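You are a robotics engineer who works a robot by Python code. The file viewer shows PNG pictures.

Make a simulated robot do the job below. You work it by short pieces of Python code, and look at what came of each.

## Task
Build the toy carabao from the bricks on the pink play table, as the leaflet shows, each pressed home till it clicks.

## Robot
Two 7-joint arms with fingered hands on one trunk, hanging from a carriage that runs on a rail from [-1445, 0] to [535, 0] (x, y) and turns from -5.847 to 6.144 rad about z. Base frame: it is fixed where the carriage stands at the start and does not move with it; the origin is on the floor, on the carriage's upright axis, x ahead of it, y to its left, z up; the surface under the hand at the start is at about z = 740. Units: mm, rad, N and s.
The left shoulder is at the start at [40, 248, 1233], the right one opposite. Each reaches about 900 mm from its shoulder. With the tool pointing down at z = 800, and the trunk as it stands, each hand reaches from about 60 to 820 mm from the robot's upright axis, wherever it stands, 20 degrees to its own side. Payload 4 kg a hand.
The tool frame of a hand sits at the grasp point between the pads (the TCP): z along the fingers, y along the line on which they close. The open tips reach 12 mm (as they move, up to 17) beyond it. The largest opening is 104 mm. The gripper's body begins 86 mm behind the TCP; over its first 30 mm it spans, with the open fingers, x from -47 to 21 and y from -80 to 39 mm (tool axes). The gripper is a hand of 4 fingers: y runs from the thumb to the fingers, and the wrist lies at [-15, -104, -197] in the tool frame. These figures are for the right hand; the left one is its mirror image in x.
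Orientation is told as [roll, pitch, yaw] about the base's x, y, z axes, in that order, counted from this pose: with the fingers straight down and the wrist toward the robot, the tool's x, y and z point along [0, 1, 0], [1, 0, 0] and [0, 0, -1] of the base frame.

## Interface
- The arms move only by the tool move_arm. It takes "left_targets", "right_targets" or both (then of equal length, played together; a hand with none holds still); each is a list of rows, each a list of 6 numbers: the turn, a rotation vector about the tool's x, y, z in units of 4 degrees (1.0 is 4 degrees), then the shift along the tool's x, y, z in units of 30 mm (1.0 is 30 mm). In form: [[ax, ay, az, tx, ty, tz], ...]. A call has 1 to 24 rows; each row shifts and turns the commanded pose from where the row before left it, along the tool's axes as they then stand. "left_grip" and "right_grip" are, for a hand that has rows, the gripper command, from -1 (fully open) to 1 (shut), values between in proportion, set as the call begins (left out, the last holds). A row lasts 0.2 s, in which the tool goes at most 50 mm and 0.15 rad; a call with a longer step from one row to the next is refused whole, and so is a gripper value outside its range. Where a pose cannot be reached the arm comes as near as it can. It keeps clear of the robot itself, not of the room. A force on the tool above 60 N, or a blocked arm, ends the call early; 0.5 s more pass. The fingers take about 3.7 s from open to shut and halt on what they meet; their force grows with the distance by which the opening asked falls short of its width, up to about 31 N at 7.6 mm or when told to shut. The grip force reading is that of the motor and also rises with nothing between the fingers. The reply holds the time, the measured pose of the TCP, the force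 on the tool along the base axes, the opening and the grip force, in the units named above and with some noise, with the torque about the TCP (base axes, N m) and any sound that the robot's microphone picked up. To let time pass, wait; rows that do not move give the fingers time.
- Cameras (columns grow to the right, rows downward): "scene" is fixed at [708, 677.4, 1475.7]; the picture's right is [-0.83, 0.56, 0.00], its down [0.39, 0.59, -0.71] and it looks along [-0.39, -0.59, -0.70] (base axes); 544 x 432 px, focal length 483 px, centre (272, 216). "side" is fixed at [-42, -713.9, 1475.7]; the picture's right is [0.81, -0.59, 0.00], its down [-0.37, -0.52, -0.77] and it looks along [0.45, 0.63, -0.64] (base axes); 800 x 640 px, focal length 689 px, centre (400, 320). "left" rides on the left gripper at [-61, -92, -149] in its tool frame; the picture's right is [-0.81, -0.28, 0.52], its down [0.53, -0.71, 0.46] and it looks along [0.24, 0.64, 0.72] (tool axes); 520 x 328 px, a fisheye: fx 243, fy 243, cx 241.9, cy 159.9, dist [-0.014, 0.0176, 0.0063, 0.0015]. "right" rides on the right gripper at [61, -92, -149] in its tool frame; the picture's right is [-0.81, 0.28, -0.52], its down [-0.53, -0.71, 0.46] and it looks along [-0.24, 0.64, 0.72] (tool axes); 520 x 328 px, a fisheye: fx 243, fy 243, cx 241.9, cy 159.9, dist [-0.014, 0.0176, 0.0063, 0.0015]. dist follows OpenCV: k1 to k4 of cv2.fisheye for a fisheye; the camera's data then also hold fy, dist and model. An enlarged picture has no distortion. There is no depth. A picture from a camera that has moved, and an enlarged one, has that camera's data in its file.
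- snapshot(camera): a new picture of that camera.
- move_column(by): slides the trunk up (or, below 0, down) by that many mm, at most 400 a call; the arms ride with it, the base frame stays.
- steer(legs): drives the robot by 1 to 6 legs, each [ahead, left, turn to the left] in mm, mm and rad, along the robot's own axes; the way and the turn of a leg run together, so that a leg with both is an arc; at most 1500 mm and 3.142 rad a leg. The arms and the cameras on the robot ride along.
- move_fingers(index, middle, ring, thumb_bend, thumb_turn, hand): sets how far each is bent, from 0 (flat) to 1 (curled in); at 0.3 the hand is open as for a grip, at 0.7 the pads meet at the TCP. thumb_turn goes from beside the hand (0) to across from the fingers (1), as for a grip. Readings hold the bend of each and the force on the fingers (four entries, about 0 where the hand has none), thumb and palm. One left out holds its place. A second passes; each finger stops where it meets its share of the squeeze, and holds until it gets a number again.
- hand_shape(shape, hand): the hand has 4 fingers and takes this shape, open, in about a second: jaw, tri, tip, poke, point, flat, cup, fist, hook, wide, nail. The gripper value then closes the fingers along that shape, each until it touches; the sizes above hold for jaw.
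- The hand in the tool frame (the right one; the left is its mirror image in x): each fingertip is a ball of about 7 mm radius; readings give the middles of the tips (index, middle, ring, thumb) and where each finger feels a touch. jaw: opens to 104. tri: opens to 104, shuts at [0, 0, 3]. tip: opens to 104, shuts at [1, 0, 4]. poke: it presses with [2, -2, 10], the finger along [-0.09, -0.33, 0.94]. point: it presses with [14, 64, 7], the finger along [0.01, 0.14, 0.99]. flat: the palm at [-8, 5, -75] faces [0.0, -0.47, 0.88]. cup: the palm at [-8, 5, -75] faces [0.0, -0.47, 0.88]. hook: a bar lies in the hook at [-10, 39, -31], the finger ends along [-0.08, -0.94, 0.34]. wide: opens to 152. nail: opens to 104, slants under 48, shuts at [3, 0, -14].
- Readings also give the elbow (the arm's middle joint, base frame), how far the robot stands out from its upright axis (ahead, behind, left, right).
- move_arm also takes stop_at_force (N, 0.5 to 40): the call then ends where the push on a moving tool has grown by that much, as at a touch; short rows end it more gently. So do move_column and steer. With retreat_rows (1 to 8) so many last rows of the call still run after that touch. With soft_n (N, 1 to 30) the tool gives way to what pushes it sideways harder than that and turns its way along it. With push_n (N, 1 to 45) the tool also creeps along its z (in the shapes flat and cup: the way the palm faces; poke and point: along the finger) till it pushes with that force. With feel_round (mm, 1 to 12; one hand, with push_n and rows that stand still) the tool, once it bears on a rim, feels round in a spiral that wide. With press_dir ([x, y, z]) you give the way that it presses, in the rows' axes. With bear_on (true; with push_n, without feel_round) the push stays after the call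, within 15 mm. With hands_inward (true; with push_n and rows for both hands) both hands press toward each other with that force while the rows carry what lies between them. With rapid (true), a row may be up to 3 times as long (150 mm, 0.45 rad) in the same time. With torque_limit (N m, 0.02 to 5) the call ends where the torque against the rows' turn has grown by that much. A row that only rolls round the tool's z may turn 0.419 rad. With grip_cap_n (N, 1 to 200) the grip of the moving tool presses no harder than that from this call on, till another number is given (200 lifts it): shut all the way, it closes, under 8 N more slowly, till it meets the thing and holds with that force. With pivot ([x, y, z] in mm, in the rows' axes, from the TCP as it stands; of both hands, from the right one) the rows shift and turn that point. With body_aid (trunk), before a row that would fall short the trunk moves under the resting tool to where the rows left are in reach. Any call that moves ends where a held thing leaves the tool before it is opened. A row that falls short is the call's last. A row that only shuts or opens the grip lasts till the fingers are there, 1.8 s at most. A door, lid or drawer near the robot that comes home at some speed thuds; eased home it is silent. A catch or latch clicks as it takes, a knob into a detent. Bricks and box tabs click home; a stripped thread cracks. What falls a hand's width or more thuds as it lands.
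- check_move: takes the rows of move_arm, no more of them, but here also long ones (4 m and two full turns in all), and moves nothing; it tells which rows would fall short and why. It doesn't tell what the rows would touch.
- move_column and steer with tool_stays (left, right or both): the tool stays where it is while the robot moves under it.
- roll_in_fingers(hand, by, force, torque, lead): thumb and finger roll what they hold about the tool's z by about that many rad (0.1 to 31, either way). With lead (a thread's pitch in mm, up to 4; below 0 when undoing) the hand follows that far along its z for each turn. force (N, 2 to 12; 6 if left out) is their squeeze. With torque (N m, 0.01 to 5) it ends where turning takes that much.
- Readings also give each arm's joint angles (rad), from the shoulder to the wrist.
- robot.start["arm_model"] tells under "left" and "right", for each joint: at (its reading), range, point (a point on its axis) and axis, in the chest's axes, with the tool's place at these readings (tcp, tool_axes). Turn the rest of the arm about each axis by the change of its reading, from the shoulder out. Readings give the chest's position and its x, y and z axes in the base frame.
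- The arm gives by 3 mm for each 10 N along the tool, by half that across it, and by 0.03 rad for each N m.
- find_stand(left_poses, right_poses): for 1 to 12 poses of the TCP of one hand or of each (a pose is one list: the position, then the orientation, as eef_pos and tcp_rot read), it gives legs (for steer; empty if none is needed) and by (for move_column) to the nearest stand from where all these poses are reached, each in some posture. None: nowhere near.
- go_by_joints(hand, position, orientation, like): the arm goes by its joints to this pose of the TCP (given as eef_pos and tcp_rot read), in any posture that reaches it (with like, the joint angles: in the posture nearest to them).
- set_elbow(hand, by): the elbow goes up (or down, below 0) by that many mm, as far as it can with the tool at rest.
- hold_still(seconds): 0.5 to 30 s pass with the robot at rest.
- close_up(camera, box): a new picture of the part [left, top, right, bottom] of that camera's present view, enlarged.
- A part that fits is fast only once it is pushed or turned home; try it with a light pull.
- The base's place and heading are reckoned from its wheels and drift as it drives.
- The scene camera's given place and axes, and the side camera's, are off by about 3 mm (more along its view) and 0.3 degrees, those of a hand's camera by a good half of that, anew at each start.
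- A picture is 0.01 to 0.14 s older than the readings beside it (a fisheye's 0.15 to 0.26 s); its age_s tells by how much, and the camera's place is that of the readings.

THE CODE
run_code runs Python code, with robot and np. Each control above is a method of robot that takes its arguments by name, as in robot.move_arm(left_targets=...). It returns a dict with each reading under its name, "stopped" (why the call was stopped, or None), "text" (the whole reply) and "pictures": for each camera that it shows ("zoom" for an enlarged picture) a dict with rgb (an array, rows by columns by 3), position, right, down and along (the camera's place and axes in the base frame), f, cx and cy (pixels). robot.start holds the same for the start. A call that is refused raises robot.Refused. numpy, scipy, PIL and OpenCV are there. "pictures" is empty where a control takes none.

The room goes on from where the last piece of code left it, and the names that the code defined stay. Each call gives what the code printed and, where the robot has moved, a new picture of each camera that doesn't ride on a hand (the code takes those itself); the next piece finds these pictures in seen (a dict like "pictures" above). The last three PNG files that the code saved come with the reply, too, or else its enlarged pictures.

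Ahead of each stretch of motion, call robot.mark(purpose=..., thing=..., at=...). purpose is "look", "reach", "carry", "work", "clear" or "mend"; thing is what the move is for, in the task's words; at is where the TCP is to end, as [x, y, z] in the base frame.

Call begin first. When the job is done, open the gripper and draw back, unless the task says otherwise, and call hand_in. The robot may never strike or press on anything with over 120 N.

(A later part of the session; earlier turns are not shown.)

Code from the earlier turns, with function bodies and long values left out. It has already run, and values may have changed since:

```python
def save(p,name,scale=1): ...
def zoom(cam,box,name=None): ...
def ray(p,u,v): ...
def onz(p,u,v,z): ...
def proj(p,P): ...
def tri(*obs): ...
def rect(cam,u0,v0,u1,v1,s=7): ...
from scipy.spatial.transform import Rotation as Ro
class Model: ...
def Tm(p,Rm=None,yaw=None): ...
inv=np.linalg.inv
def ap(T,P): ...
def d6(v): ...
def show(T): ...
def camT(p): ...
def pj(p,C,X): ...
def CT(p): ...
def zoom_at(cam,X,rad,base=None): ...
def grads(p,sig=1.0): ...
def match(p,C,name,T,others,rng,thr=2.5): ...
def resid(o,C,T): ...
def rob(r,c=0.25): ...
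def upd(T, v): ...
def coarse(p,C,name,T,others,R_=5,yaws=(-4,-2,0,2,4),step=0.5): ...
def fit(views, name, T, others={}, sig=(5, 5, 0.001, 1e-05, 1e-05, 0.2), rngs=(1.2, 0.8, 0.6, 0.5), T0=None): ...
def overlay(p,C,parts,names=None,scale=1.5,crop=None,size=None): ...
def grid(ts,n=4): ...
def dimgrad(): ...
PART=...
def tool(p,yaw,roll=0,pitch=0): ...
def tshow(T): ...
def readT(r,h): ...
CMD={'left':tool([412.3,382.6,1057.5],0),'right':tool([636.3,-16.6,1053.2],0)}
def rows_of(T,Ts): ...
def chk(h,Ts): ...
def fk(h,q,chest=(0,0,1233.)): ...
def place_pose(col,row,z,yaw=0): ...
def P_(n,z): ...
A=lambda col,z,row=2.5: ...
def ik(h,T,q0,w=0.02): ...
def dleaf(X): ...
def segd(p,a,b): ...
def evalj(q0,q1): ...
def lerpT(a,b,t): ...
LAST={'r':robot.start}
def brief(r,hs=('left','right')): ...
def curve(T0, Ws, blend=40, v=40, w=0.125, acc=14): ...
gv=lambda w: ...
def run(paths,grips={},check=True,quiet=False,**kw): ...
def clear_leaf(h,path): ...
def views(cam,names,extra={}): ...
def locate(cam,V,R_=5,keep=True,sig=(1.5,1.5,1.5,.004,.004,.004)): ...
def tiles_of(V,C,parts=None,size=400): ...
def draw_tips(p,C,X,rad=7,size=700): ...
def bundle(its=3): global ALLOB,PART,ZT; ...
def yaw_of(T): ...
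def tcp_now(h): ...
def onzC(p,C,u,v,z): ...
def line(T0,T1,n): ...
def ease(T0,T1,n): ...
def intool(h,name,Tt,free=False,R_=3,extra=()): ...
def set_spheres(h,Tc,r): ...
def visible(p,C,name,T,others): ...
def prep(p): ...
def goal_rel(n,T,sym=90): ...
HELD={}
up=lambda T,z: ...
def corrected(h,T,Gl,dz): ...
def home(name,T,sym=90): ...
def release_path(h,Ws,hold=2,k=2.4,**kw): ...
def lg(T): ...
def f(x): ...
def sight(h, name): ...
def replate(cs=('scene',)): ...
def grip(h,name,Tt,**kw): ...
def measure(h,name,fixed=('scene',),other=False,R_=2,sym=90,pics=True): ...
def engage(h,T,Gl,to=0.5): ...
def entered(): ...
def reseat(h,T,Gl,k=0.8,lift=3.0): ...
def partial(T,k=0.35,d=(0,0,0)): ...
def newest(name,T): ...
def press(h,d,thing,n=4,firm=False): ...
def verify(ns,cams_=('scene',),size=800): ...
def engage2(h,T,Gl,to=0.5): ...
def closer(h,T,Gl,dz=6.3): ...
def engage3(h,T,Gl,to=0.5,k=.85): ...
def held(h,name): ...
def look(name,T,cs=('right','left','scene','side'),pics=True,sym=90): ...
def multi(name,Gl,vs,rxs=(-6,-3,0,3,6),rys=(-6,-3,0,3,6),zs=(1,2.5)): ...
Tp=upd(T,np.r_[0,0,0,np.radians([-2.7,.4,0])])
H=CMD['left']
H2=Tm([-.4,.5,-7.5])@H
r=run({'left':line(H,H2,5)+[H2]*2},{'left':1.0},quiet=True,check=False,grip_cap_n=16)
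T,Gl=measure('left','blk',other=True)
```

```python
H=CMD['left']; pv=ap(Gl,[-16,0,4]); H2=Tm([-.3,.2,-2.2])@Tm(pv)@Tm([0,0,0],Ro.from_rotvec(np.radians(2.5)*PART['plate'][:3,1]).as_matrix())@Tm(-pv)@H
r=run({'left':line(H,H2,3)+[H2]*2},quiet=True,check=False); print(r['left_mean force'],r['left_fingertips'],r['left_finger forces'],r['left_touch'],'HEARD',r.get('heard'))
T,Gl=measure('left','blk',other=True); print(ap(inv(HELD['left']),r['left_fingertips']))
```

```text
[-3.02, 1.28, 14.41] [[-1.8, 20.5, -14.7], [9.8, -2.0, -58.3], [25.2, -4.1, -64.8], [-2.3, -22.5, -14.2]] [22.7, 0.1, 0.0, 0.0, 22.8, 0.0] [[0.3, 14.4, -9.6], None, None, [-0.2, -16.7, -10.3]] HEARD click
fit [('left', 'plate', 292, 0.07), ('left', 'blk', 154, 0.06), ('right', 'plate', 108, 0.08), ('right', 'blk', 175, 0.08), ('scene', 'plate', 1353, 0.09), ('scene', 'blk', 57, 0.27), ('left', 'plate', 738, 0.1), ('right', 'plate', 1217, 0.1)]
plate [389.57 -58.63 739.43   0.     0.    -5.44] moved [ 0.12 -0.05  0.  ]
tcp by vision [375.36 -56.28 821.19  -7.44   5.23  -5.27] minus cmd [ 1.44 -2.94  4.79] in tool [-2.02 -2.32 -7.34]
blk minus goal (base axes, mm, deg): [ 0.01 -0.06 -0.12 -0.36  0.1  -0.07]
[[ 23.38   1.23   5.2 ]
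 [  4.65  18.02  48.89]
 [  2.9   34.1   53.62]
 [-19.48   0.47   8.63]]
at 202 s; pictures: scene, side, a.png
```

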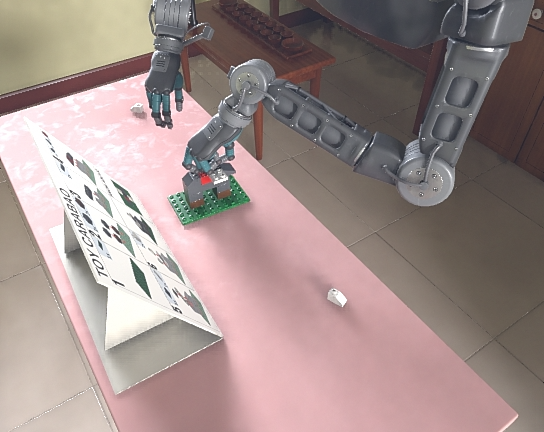

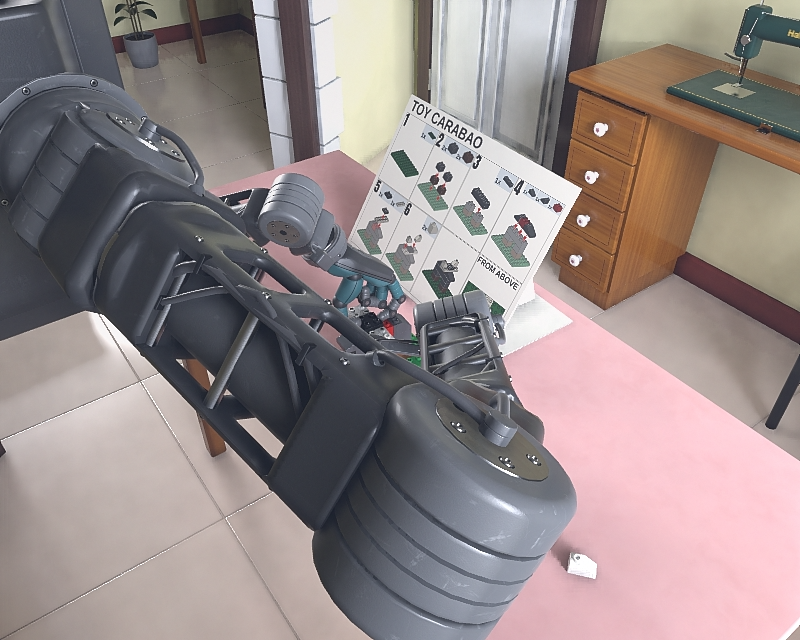

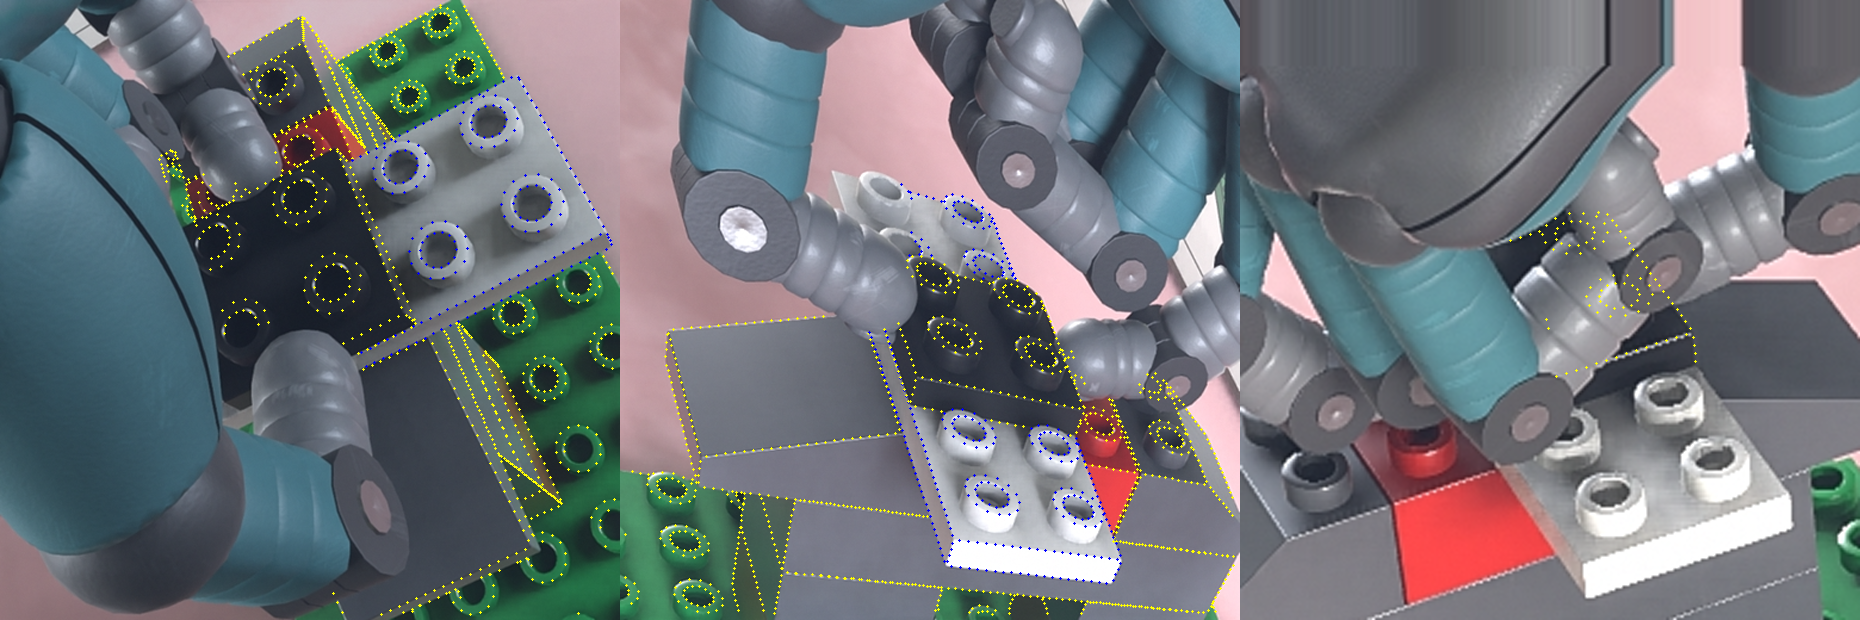

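```python
home('blk',T)
robot.mark(purpose='clear',thing='black plate',at=[368,25,858])
pa=release_path('left',lambda U:[Tm([-1.5,0,30])@U,tool([368,25,858],0)],hold=3,blend=12)
r=run({'left':pa},{'left':gv(45)},quiet=True); print(r.get('heard'))
W=tool(ap(PART['h2'],[-3,0,50])+[1,2,0],yaw_of(PART['h2'])-90)
robot.mark(purpose='reach',thing='first white horn',at=up(W,-33)[:3,3].tolist())
robot.hand_shape(shape='tri',hand='left')
r=run({'left':curve(CMD['left'],[up(W,18),W],blend=20,v=36)+[W]*2},{'left':gv(36)},quiet=True); print(r['left_finger_gap'],r['left_fingertips'])
replate(); verify(['red','head','wp','blk'],('scene','right'))
Tq,Tt,ok=sight('left','h2'); assert ok
G=tool(ap(Tq,[-3,0,17.3]),yaw_of(Tq)-90)@Tm([0,1.5,0])
r=run({'left':ease(CMD['left'],G,4)+[G]},quiet=True)
Tq,Tt,ok=sight('left','h2'); print(r['left_finger_gap'],r['left_fingertips'])
```

```text
None
36.9 [[-9.5, 25.3, 3.7], [9.0, 24.7, 3.7], [24.2, -7.8, -54.7], [0.9, -25.9, 3.0]]
plate [389.33 -58.52 739.43   0.     0.    -5.42] [('scene', 1443, 1476, 0.092)]
red [ 0.06  0.1   0.02 -0.2  -0.07  0.27] [('scene', 118, 120, 0.087), ('right', 79, 84, 0.086)]
head [-0.15  0.08 -0.05  0.42 -0.05  0.19] [('scene', 74, 76, 0.09), ('right', 138, 139, 0.078)]
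wp [ 0.   -0.19 -0.07  0.01 -0.01  0.02] [('scene', 430, 443, 0.088), ('right', 422, 433, 0.077)]
blk [ 0.21 -0.06  0.09  0.    0.    0.04] [('scene', 212, 225, 0.089), ('right', 209, 222, 0.081)]
h2 seen [326.66 310.79 740.04  -0.02   0.01 110.98] map [323.   310.19 739.43   0.     0.   111.29] in tool [ 3.1  -0.17 47.81] [('left', 131, 139, 0.053)]
h2 seen [324.11 310.5  739.62  -0.03  -0.01 111.07] map [323.   310.19 739.43   0.     0.   111.29] in tool [ 2.94 -2.37 18.35] [('left', 141, 148, 0.057)]
36.9 [[-9.5, 25.3, 3.7], [9.0, 24.7, 3.7], [24.2, -7.8, -54.7], [0.9, -25.9, 3.0]]
at 209 s; pictures: scene, side, v.png, a.png
```

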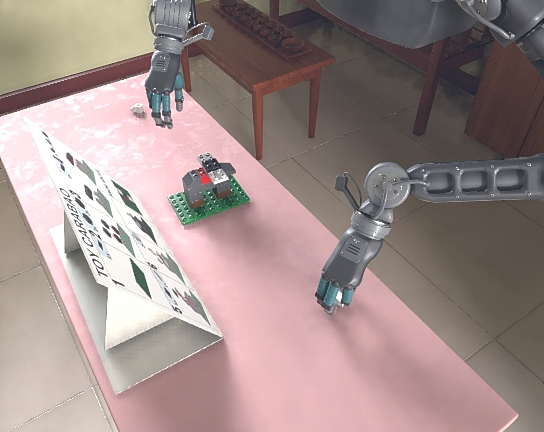

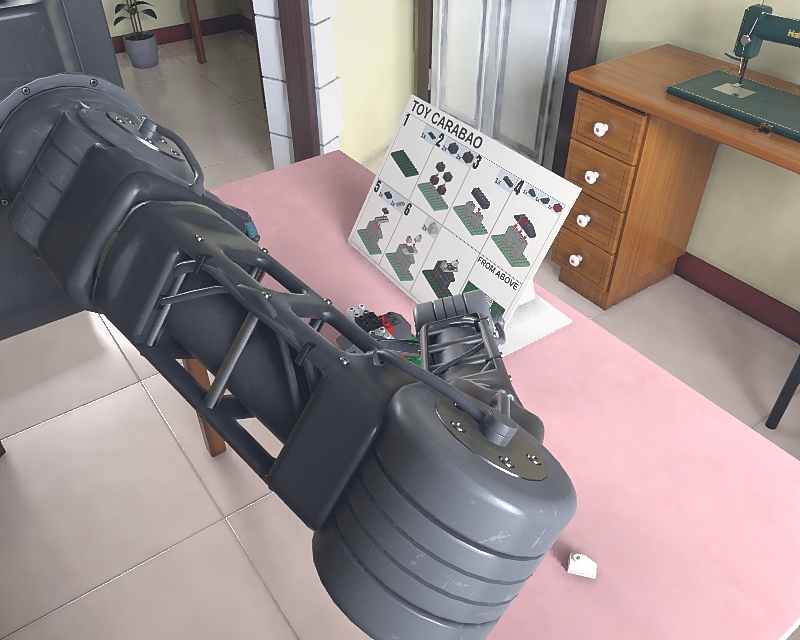

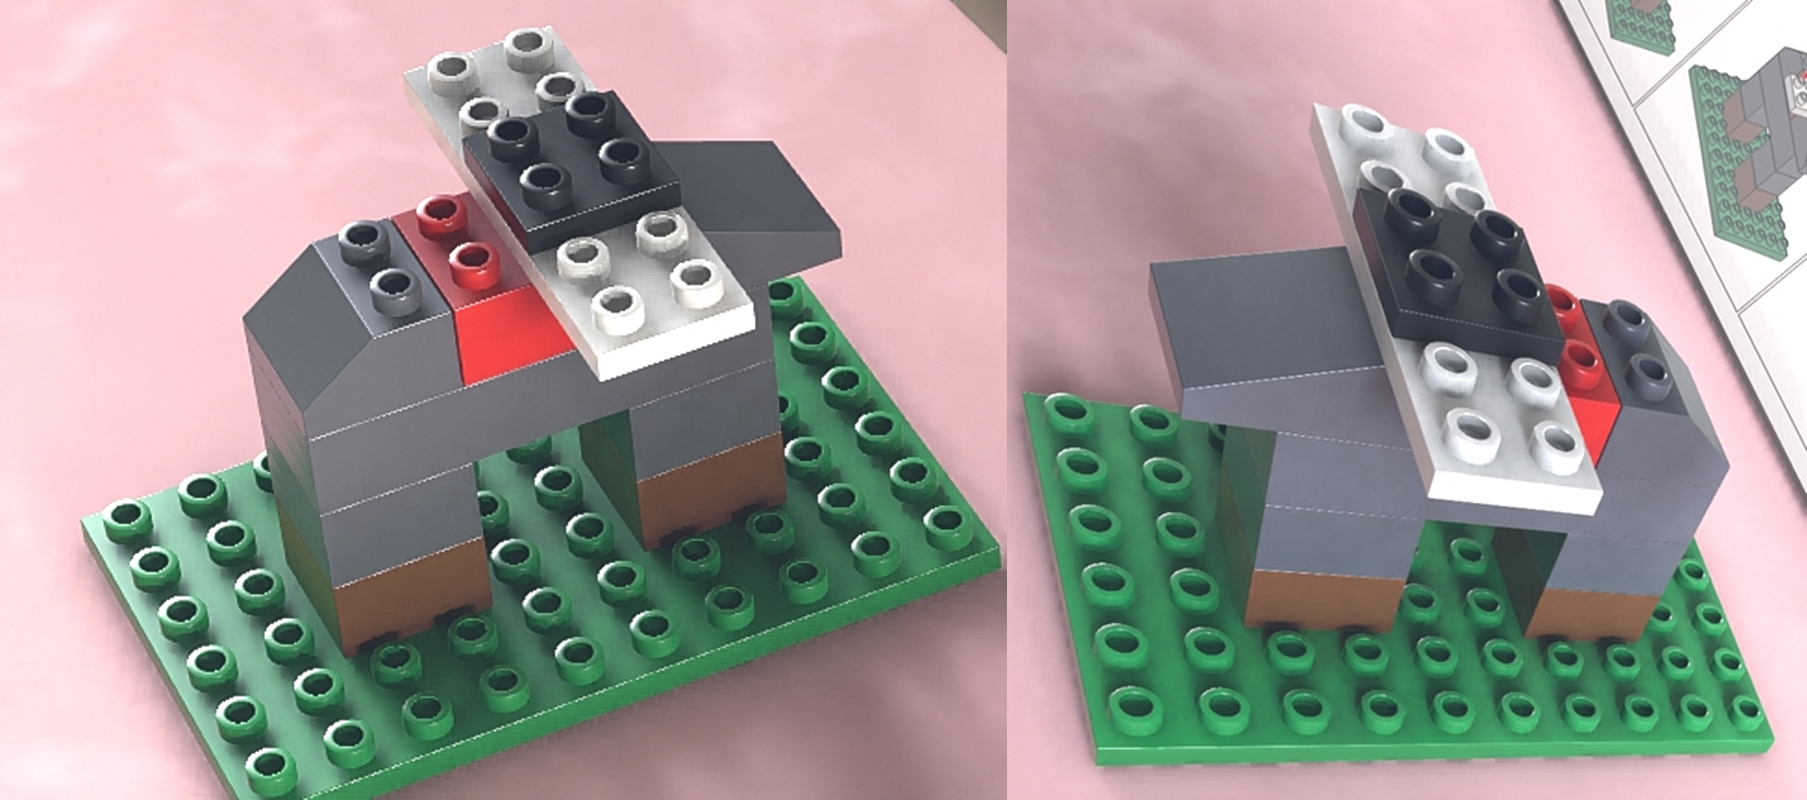

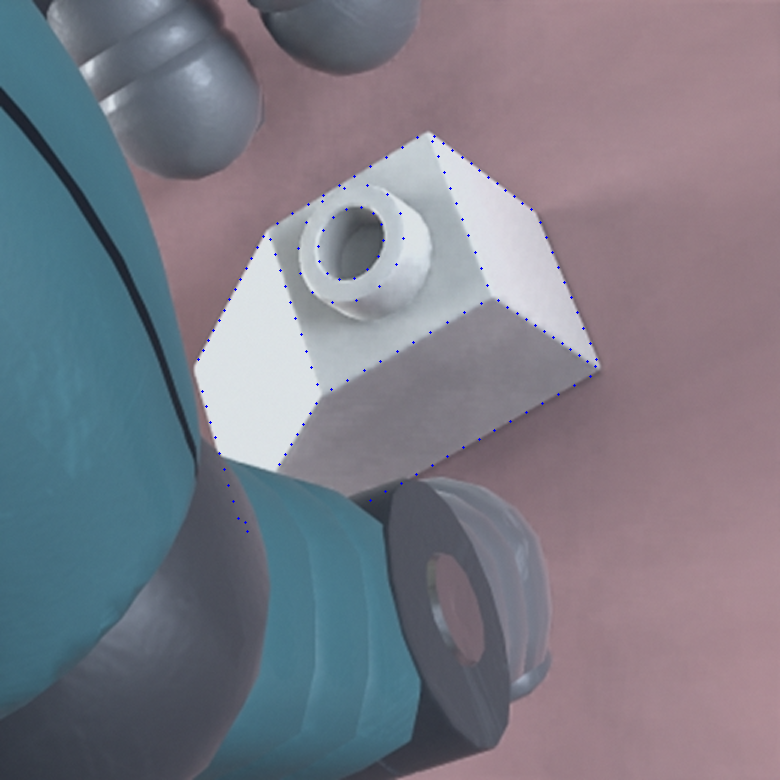

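```python
G=up(CMD['left'],-1.3)
r=run({'left':[G]*7},{'left':1.0},quiet=True,check=False,grip_cap_n=14); print(r['left_finger_gap'],r['left_finger_force'],r.get('left_touch'))
HELD['left']=Tm([0,0,-1.5])@Tt; held('left','h2')
```

```text
12.7 14.1 [[-9.6, 6.1, 3.8], [9.9, 4.8, 3.8], None, [-0.2, -10.9, 1.9]]
h2 in tool [ 2.36 -3.52 16.26] world [323.03 309.79 739.75   1.63   1.01 115.48] [('left', 109, 113, 0.058)] [5.5, 6.6, 0.0, 0.0, 12.1, 0.1]
tips in part frame [[-11.9, -13.4, 12.5], [5.1, -13.7, 12.8], [-3.4, 12.3, 13.8]]
at 211 s; pictures: scene, side, g.png
```

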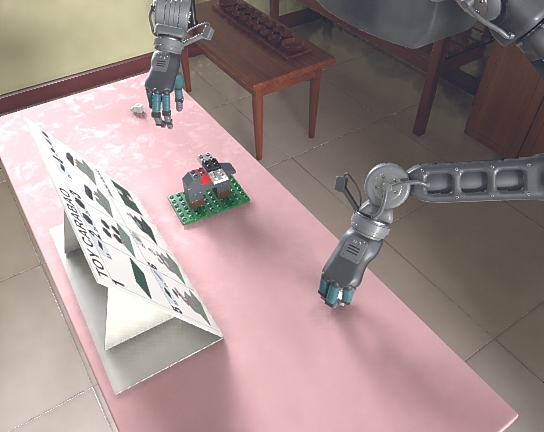

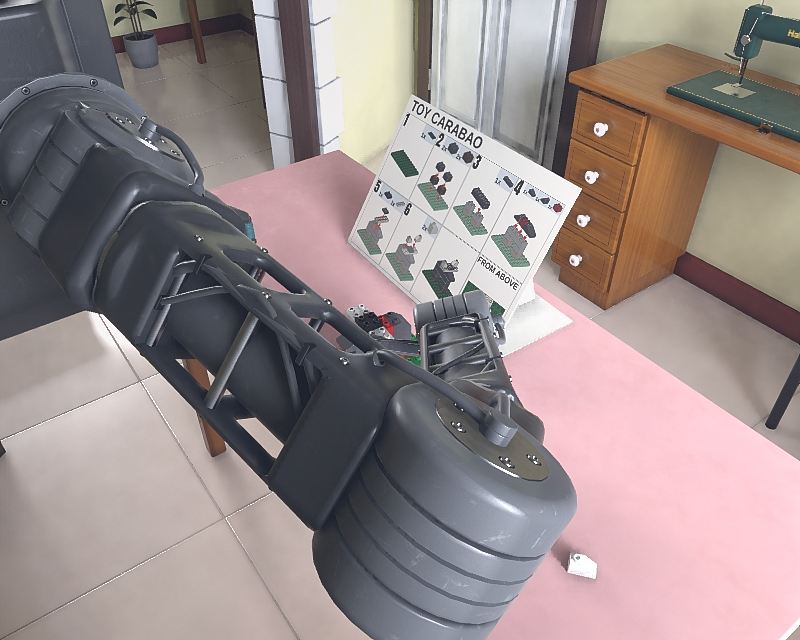

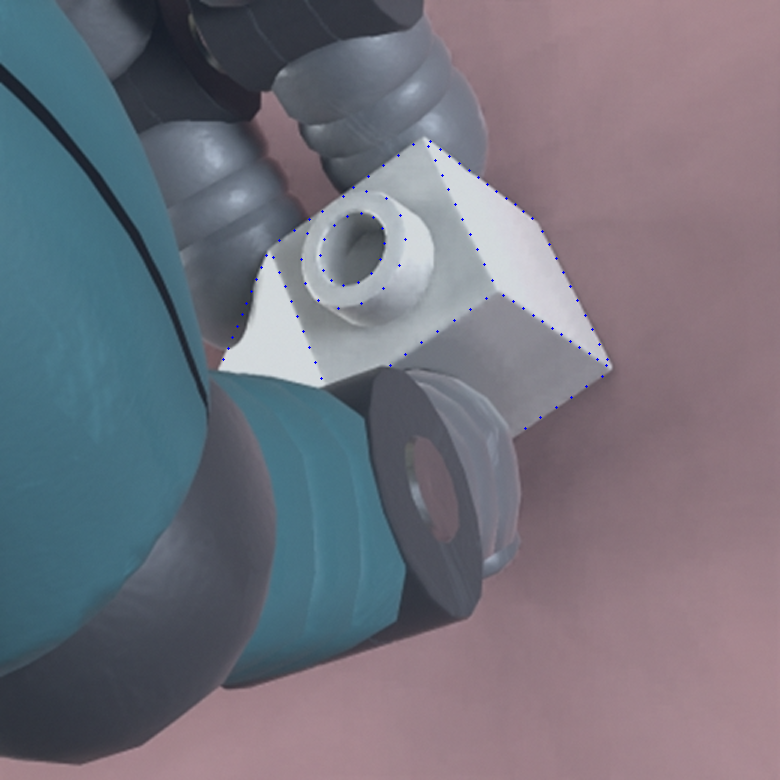

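```python
H=Tm([.5,2.3,2])@place_pose(4,0.5-3/16,89.6+11,90)@inv(HELD['left']); print(tshow(H))
M2=Tm(H[:3,3]+[-12,135,16],lerpT(CMD['left'],H,.7)[:3,:3])
pa=curve(CMD['left'],[up(CMD['left'],28),M2,up(H,16),H],blend=22,acc=12)+[H]*2; print([tshow(x)[[0,1,2,5]].round().tolist() for x in pa])
robot.mark(purpose='carry',thing='first white horn',at=(H[:3,3]+[0,3,-11]).tolist())
r=run({'left':pa},quiet=True)
held('left','h2')
T,Gl=measure('left','h2',other=True)
```

```text
[381.22 -93.44 858.33   0.94  -1.3   -9.72]
[[326.0, 310.0, 763.0, 21.0], [327.0, 307.0, 781.0, 21.0], [330.0, 283.0, 795.0, 19.0], [336.0, 246.0, 807.0, 16.0], [342.0, 210.0, 819.0, 13.0], [348.0, 173.0, 831.0, 10.0], [354.0, 136.0, 843.0, 7.0], [360.0, 100.0, 855.0, 4.0], [366.0, 63.0, 867.0, 1.0], [371.0, 25.0, 874.0, -2.0], [374.0, -14.0, 874.0, -4.0], [378.0, -52.0, 874.0, -7.0], [380.0, -82.0, 874.0, -9.0], [381.0, -93.0, 864.0, -10.0], [381.0, -93.0, 858.0, -10.0], [381.0, -93.0, 858.0, -10.0], [381.0, -93.0, 858.0, -10.0]]
h2 in tool [ 2.4  -3.44 15.98] world [379.6  -93.12 842.81   0.26  -0.05  84.91] [('left', 95, 110, 0.036)] [5.7, 6.5, 0.0, 0.0, 12.2, 0.1]
tips in part frame [[-12.3, -12.6, 12.0], [5.1, -13.6, 12.4], [-3.2, 12.4, 13.6]]
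fit [('left', 'plate', 367, 0.06), ('left', 'h2', 95, 0.05), ('right', 'plate', 155, 0.07), ('right', 'h2', 98, 0.06), ('scene', 'plate', 1119, 0.09), ('scene', 'h2', 98, 0.1), ('left', 'plate', 858, 0.1), ('right', 'plate', 1207, 0.1)]
plate [389.44 -58.56 739.43   0.     0.    -5.36] moved [ 0.11 -0.04  0.06]
tcp by vision [380.97 -95.85 856.52   0.72  -1.23  -9.63] minus cmd [-0.25 -2.41 -1.81] in tool [ 2.13 -4.07 15.08]
h2 minus goal (base axes, mm, deg): [-0.82 -3.26 12.35  0.5   0.35  0.37]
at 214 s; pictures: scene, side, g.png, a.png
```

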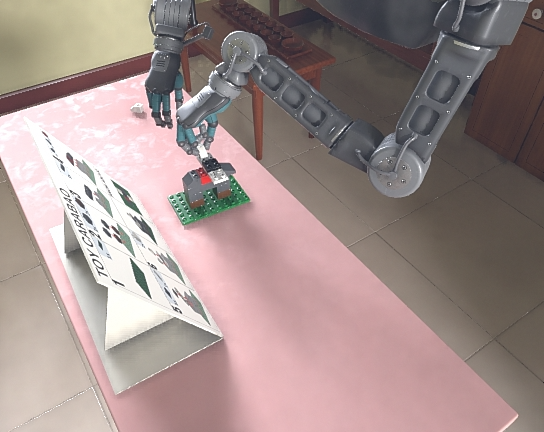

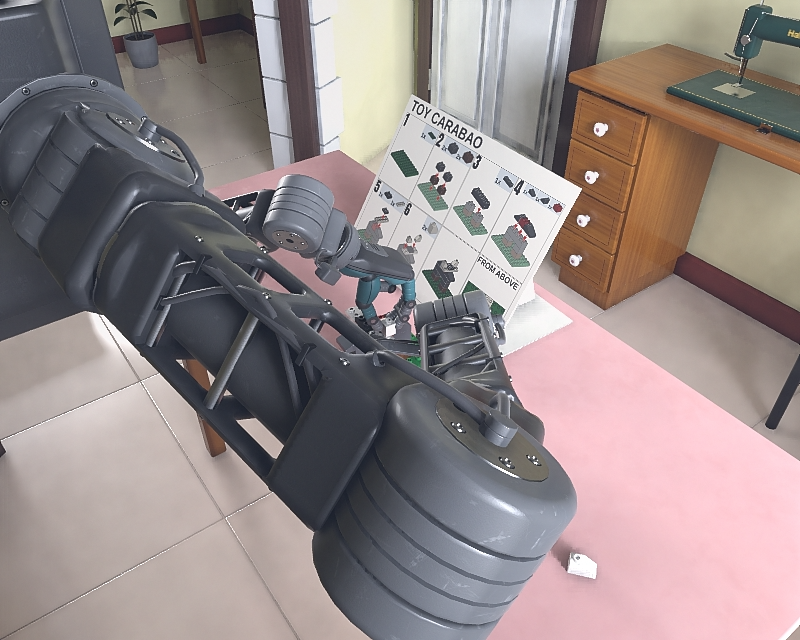

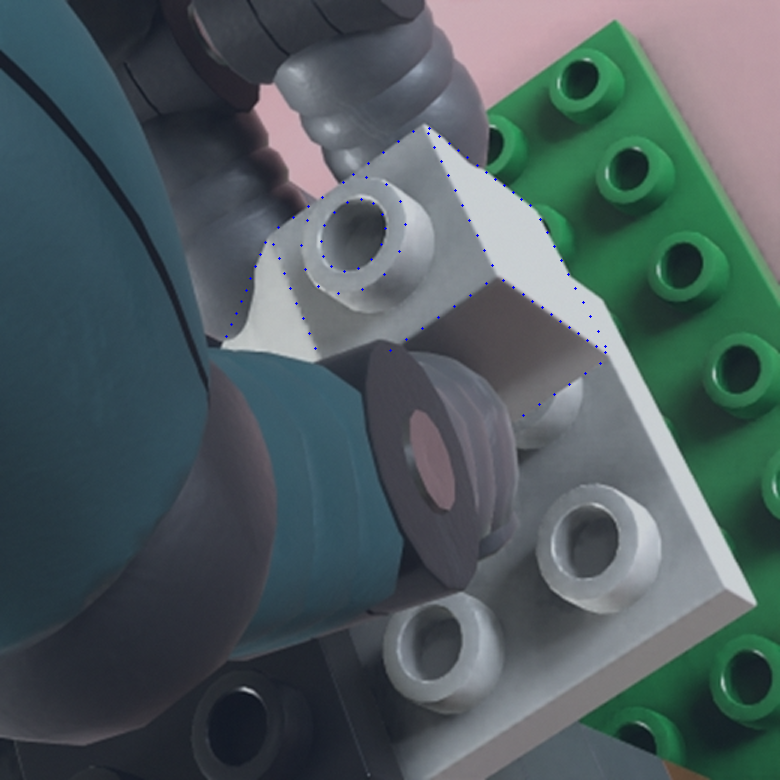

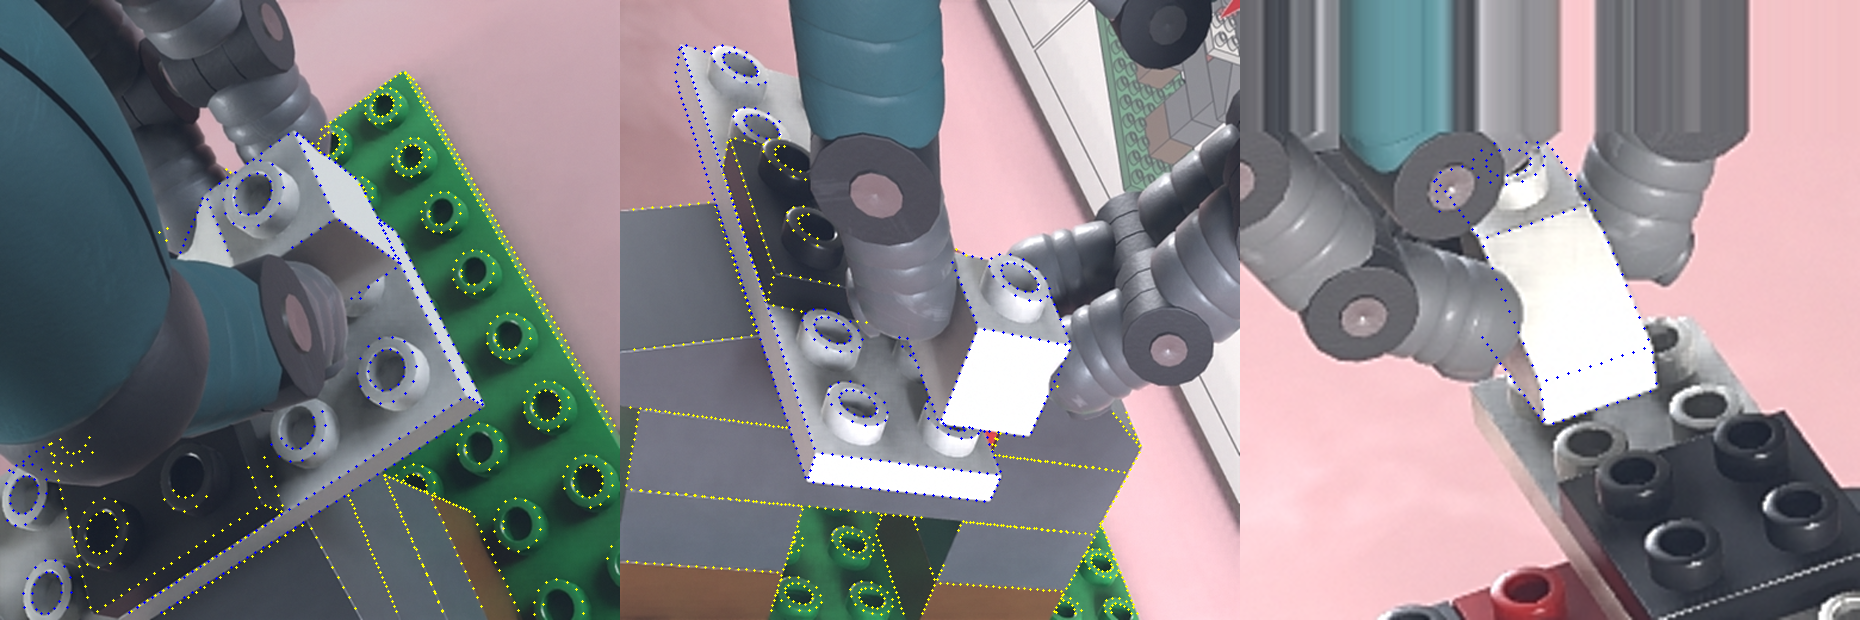

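```python
closer('left',T,Gl@Tm([-1.2,0,0]),6.0); T,Gl=measure('left','h2',other=True)
engage3('left',T,Gl,to=2.0,k=.9); T,Gl=measure('left','h2',other=True)
def wp_state():
    m=LAST['m']; vs=[(q,m['C'][c]) for c,q in m['near'].items()]+[(q,CT(q)) for q in m['pfx']]
    Tn,info=fit(vs,'wp',PART['wp'],m['parts'],sig=(.3,.3,2,.05,.05,.01),rngs=(1.5,1,.6,.5)); print('wp off its seat',show(inv(PART['wp'])@Tn),info)
wp_state()
```

```text
fit [('left', 'plate', 343, 0.07), ('left', 'h2', 97, 0.07), ('right', 'plate', 181, 0.07), ('right', 'h2', 97, 0.07), ('scene', 'plate', 1205, 0.09), ('scene', 'h2', 90, 0.1), ('left', 'plate', 864, 0.1), ('right', 'plate', 1200, 0.1)]
plate [389.42 -58.57 739.43   0.     0.    -5.38] moved [-0.02 -0.01 -0.02]
tcp by vision [382.02 -92.69 849.06   0.43  -1.71 -10.16] minus cmd [ 0.2  -1.45 -2.94] in tool [ 2.27 -3.84 15.7 ]
h2 minus goal (base axes, mm, deg): [ 0.67 -0.07  4.24  0.03  0.08 -0.07]
force [0.04, 0.07, 2.23] [-0.01, 0.0, -0.01] heard None
fit [('left', 'plate', 355, 0.07), ('left', 'h2', 105, 0.06), ('right', 'plate', 178, 0.07), ('right', 'h2', 99, 0.07), ('scene', 'plate', 1228, 0.09), ('scene', 'h2', 94, 0.1), ('left', 'plate', 857, 0.1), ('right', 'plate', 1190, 0.1)]
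plate [389.5  -58.79 739.43   0.     0.    -5.19] moved [ 0.08 -0.22  0.19]
tcp by vision [381.9  -92.84 847.27   0.37  -1.73 -10.15] minus cmd [ 0.7  -1.67 -2.49] in tool [ 2.26 -4.16 15.12]
h2 minus goal (base axes, mm, deg): [ 0.03  0.08  3.01  0.17  0.22 -0.13]
wp off its seat [ 0.08 -0.04 -0.07 -0.03 -0.01 -0.06] [('left', 195, 198, 0.089), ('right', 221, 227, 0.061), ('scene', 320, 332, 0.086)]
at 217 s; pictures: scene, side, a.png
```

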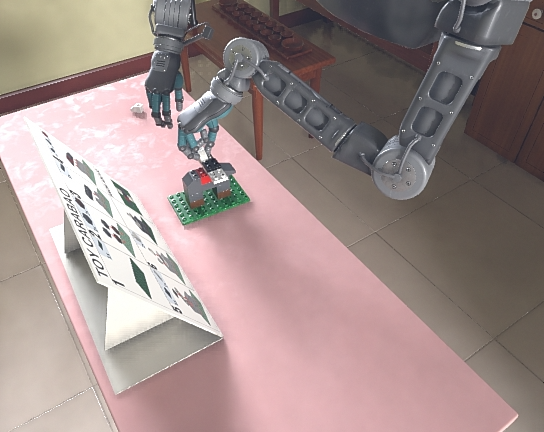

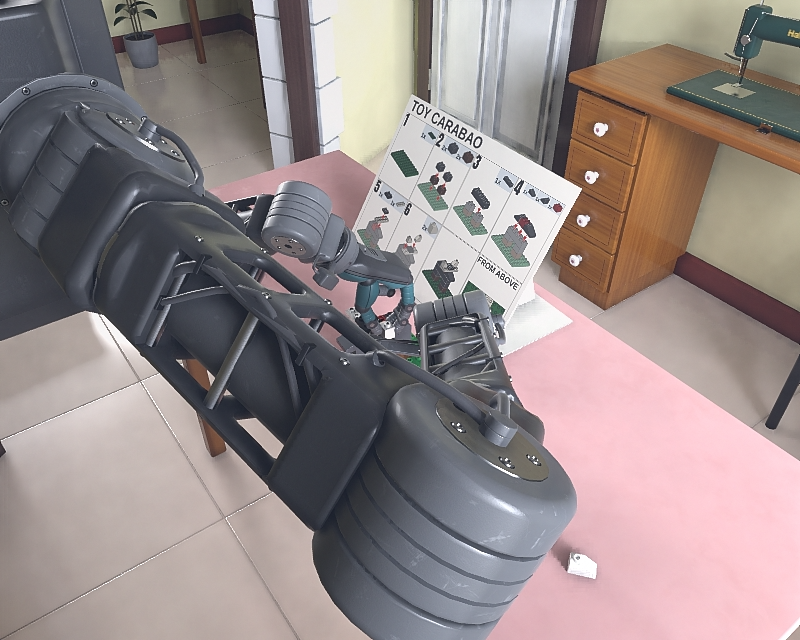

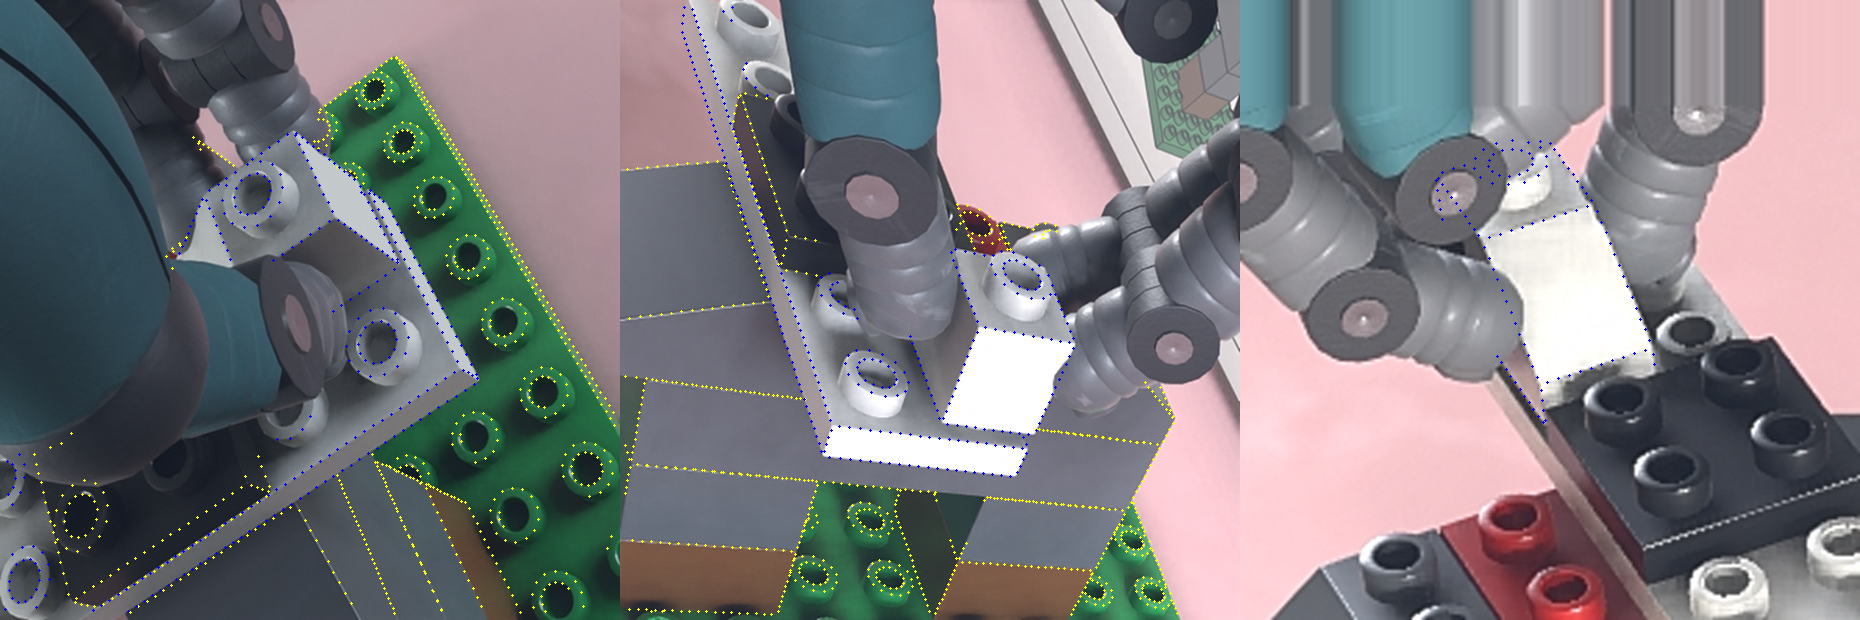

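```python
r=press('left',3.4,'first white horn',n=3); T,Gl=measure('left','h2',other=True); wp_state()
```

```text
force [0.29, -0.65, 4.43] [0.02, 0.01, 0.0] [6.1, 7.4, 0.0, 0.0, 12.9, 0.0] HEARD None
fit [('left', 'plate', 347, 0.08), ('left', 'h2', 105, 0.07), ('right', 'plate', 190, 0.07), ('right', 'h2', 105, 0.11), ('scene', 'plate', 1228, 0.09), ('scene', 'h2', 90, 0.09), ('left', 'plate', 844, 0.1), ('right', 'plate', 1211, 0.1)]
plate [389.5  -58.79 739.43   0.     0.    -5.2 ] moved [ 0.    0.   -0.01]
tcp by vision [381.78 -92.83 845.66   0.29  -1.83 -10.15] minus cmd [ 0.58 -1.66 -0.7 ] in tool [ 2.49 -4.09 15.21]
h2 minus goal (base axes, mm, deg): [ 0.05  0.26  1.31  0.64 -0.12  0.22]
wp off its seat [ 0.09 -0.05 -0.09 -0.   -0.07 -0.04] [('left', 191, 193, 0.053), ('right', 210, 214, 0.096), ('scene', 320, 339, 0.087)]
at 218 s; pictures: scene, side, a.png
```

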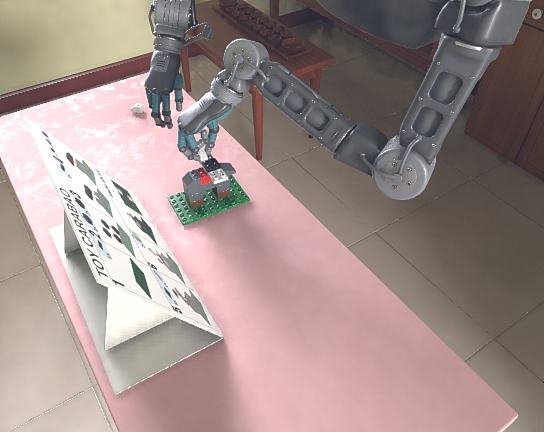

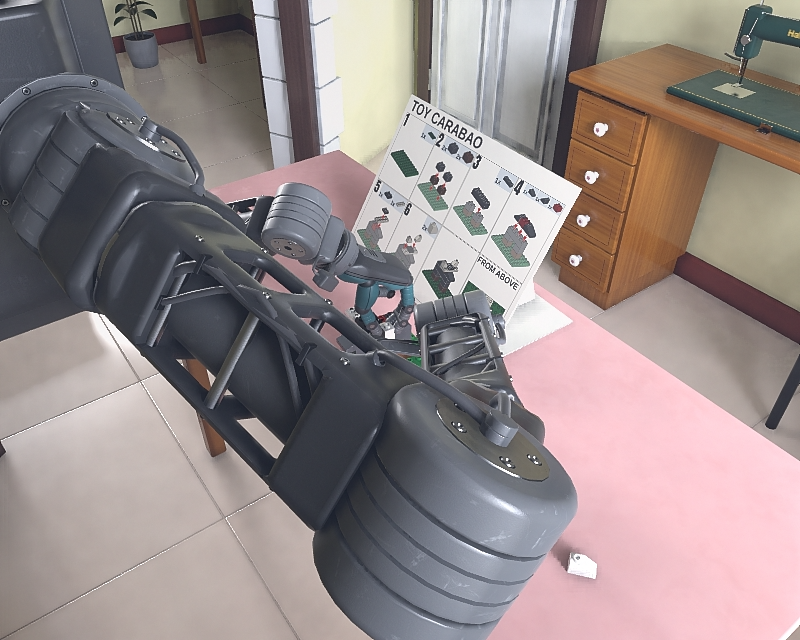

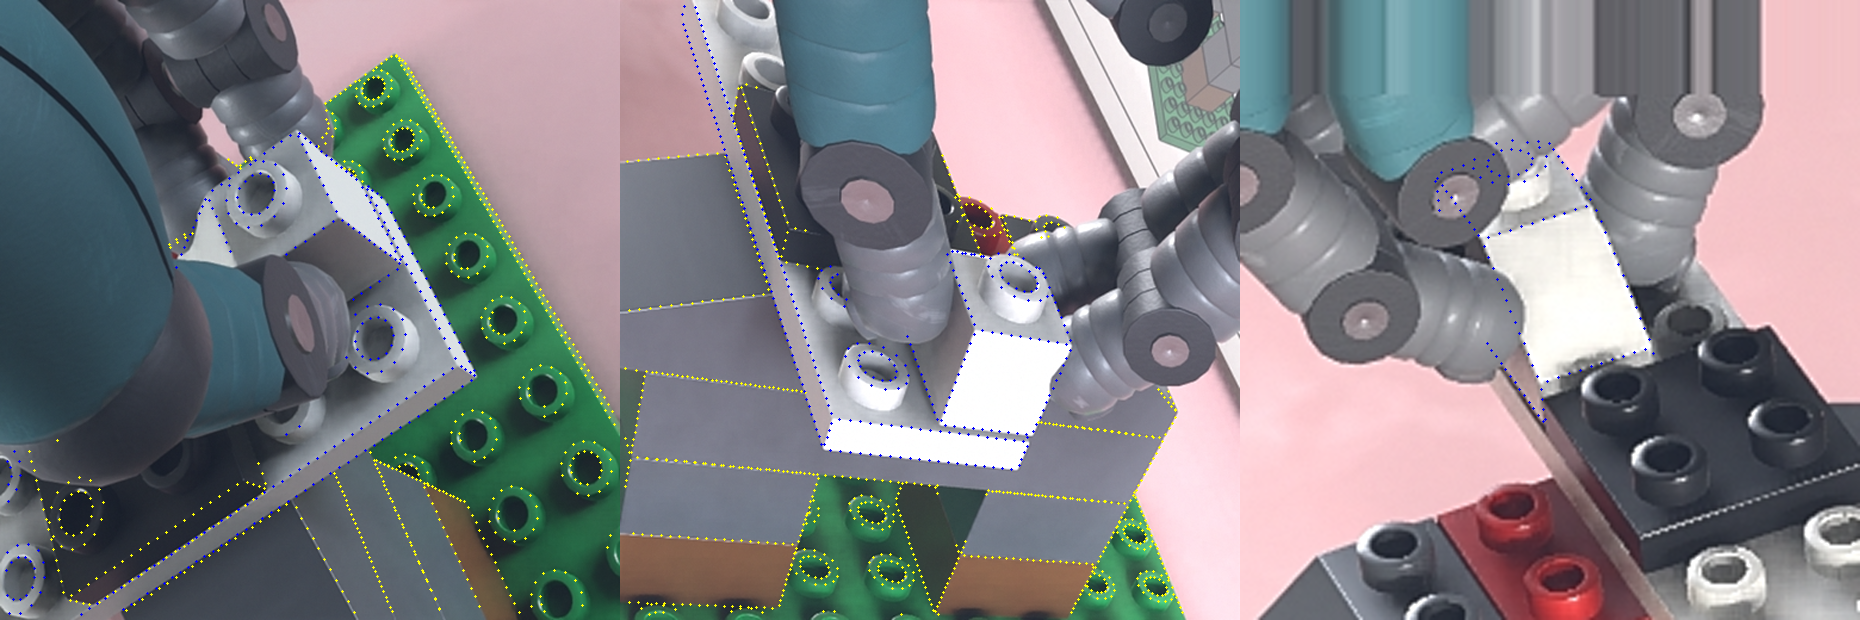

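```python
r=press('left',2.2,'first white horn',n=2); T,Gl=measure('left','h2',other=True); wp_state(); print(r['left_touch'])
```

```text
force [-0.22, -0.82, 7.57] [0.0, 0.12, 0.0] [6.3, 7.4, 0.0, 0.0, 16.8, 0.0] HEARD None
fit [('left', 'plate', 338, 0.08), ('left', 'h2', 95, 0.06), ('right', 'plate', 221, 0.07), ('right', 'h2', 104, 0.08), ('scene', 'plate', 1227, 0.18), ('scene', 'h2', 83, 0.15), ('left', 'plate', 845, 0.1), ('right', 'plate', 1216, 0.1)]
plate [389.41 -59.   739.43   0.     0.    -5.1 ] moved [-0.09 -0.21  0.1 ]
tcp by vision [381.91 -92.96 843.9   -0.08  -1.75 -10.02] minus cmd [ 0.71 -1.79 -0.26] in tool [ 2.45 -4.14 14.56]
h2 minus goal (base axes, mm, deg): [ 0.1   0.23  0.19  0.7  -0.3   0.03]
wp off its seat [ 0.05 -0.05  0.05 -0.09 -0.44 -0.05] [('left', 173, 184, 0.079), ('right', 204, 209, 0.096), ('scene', 311, 333, 0.087)]
[[-9.5, 5.7, 3.2], [9.2, 3.9, 4.1], None, [-1.0, -11.7, 3.6]]
at 219 s; pictures: scene, side, a.png
```

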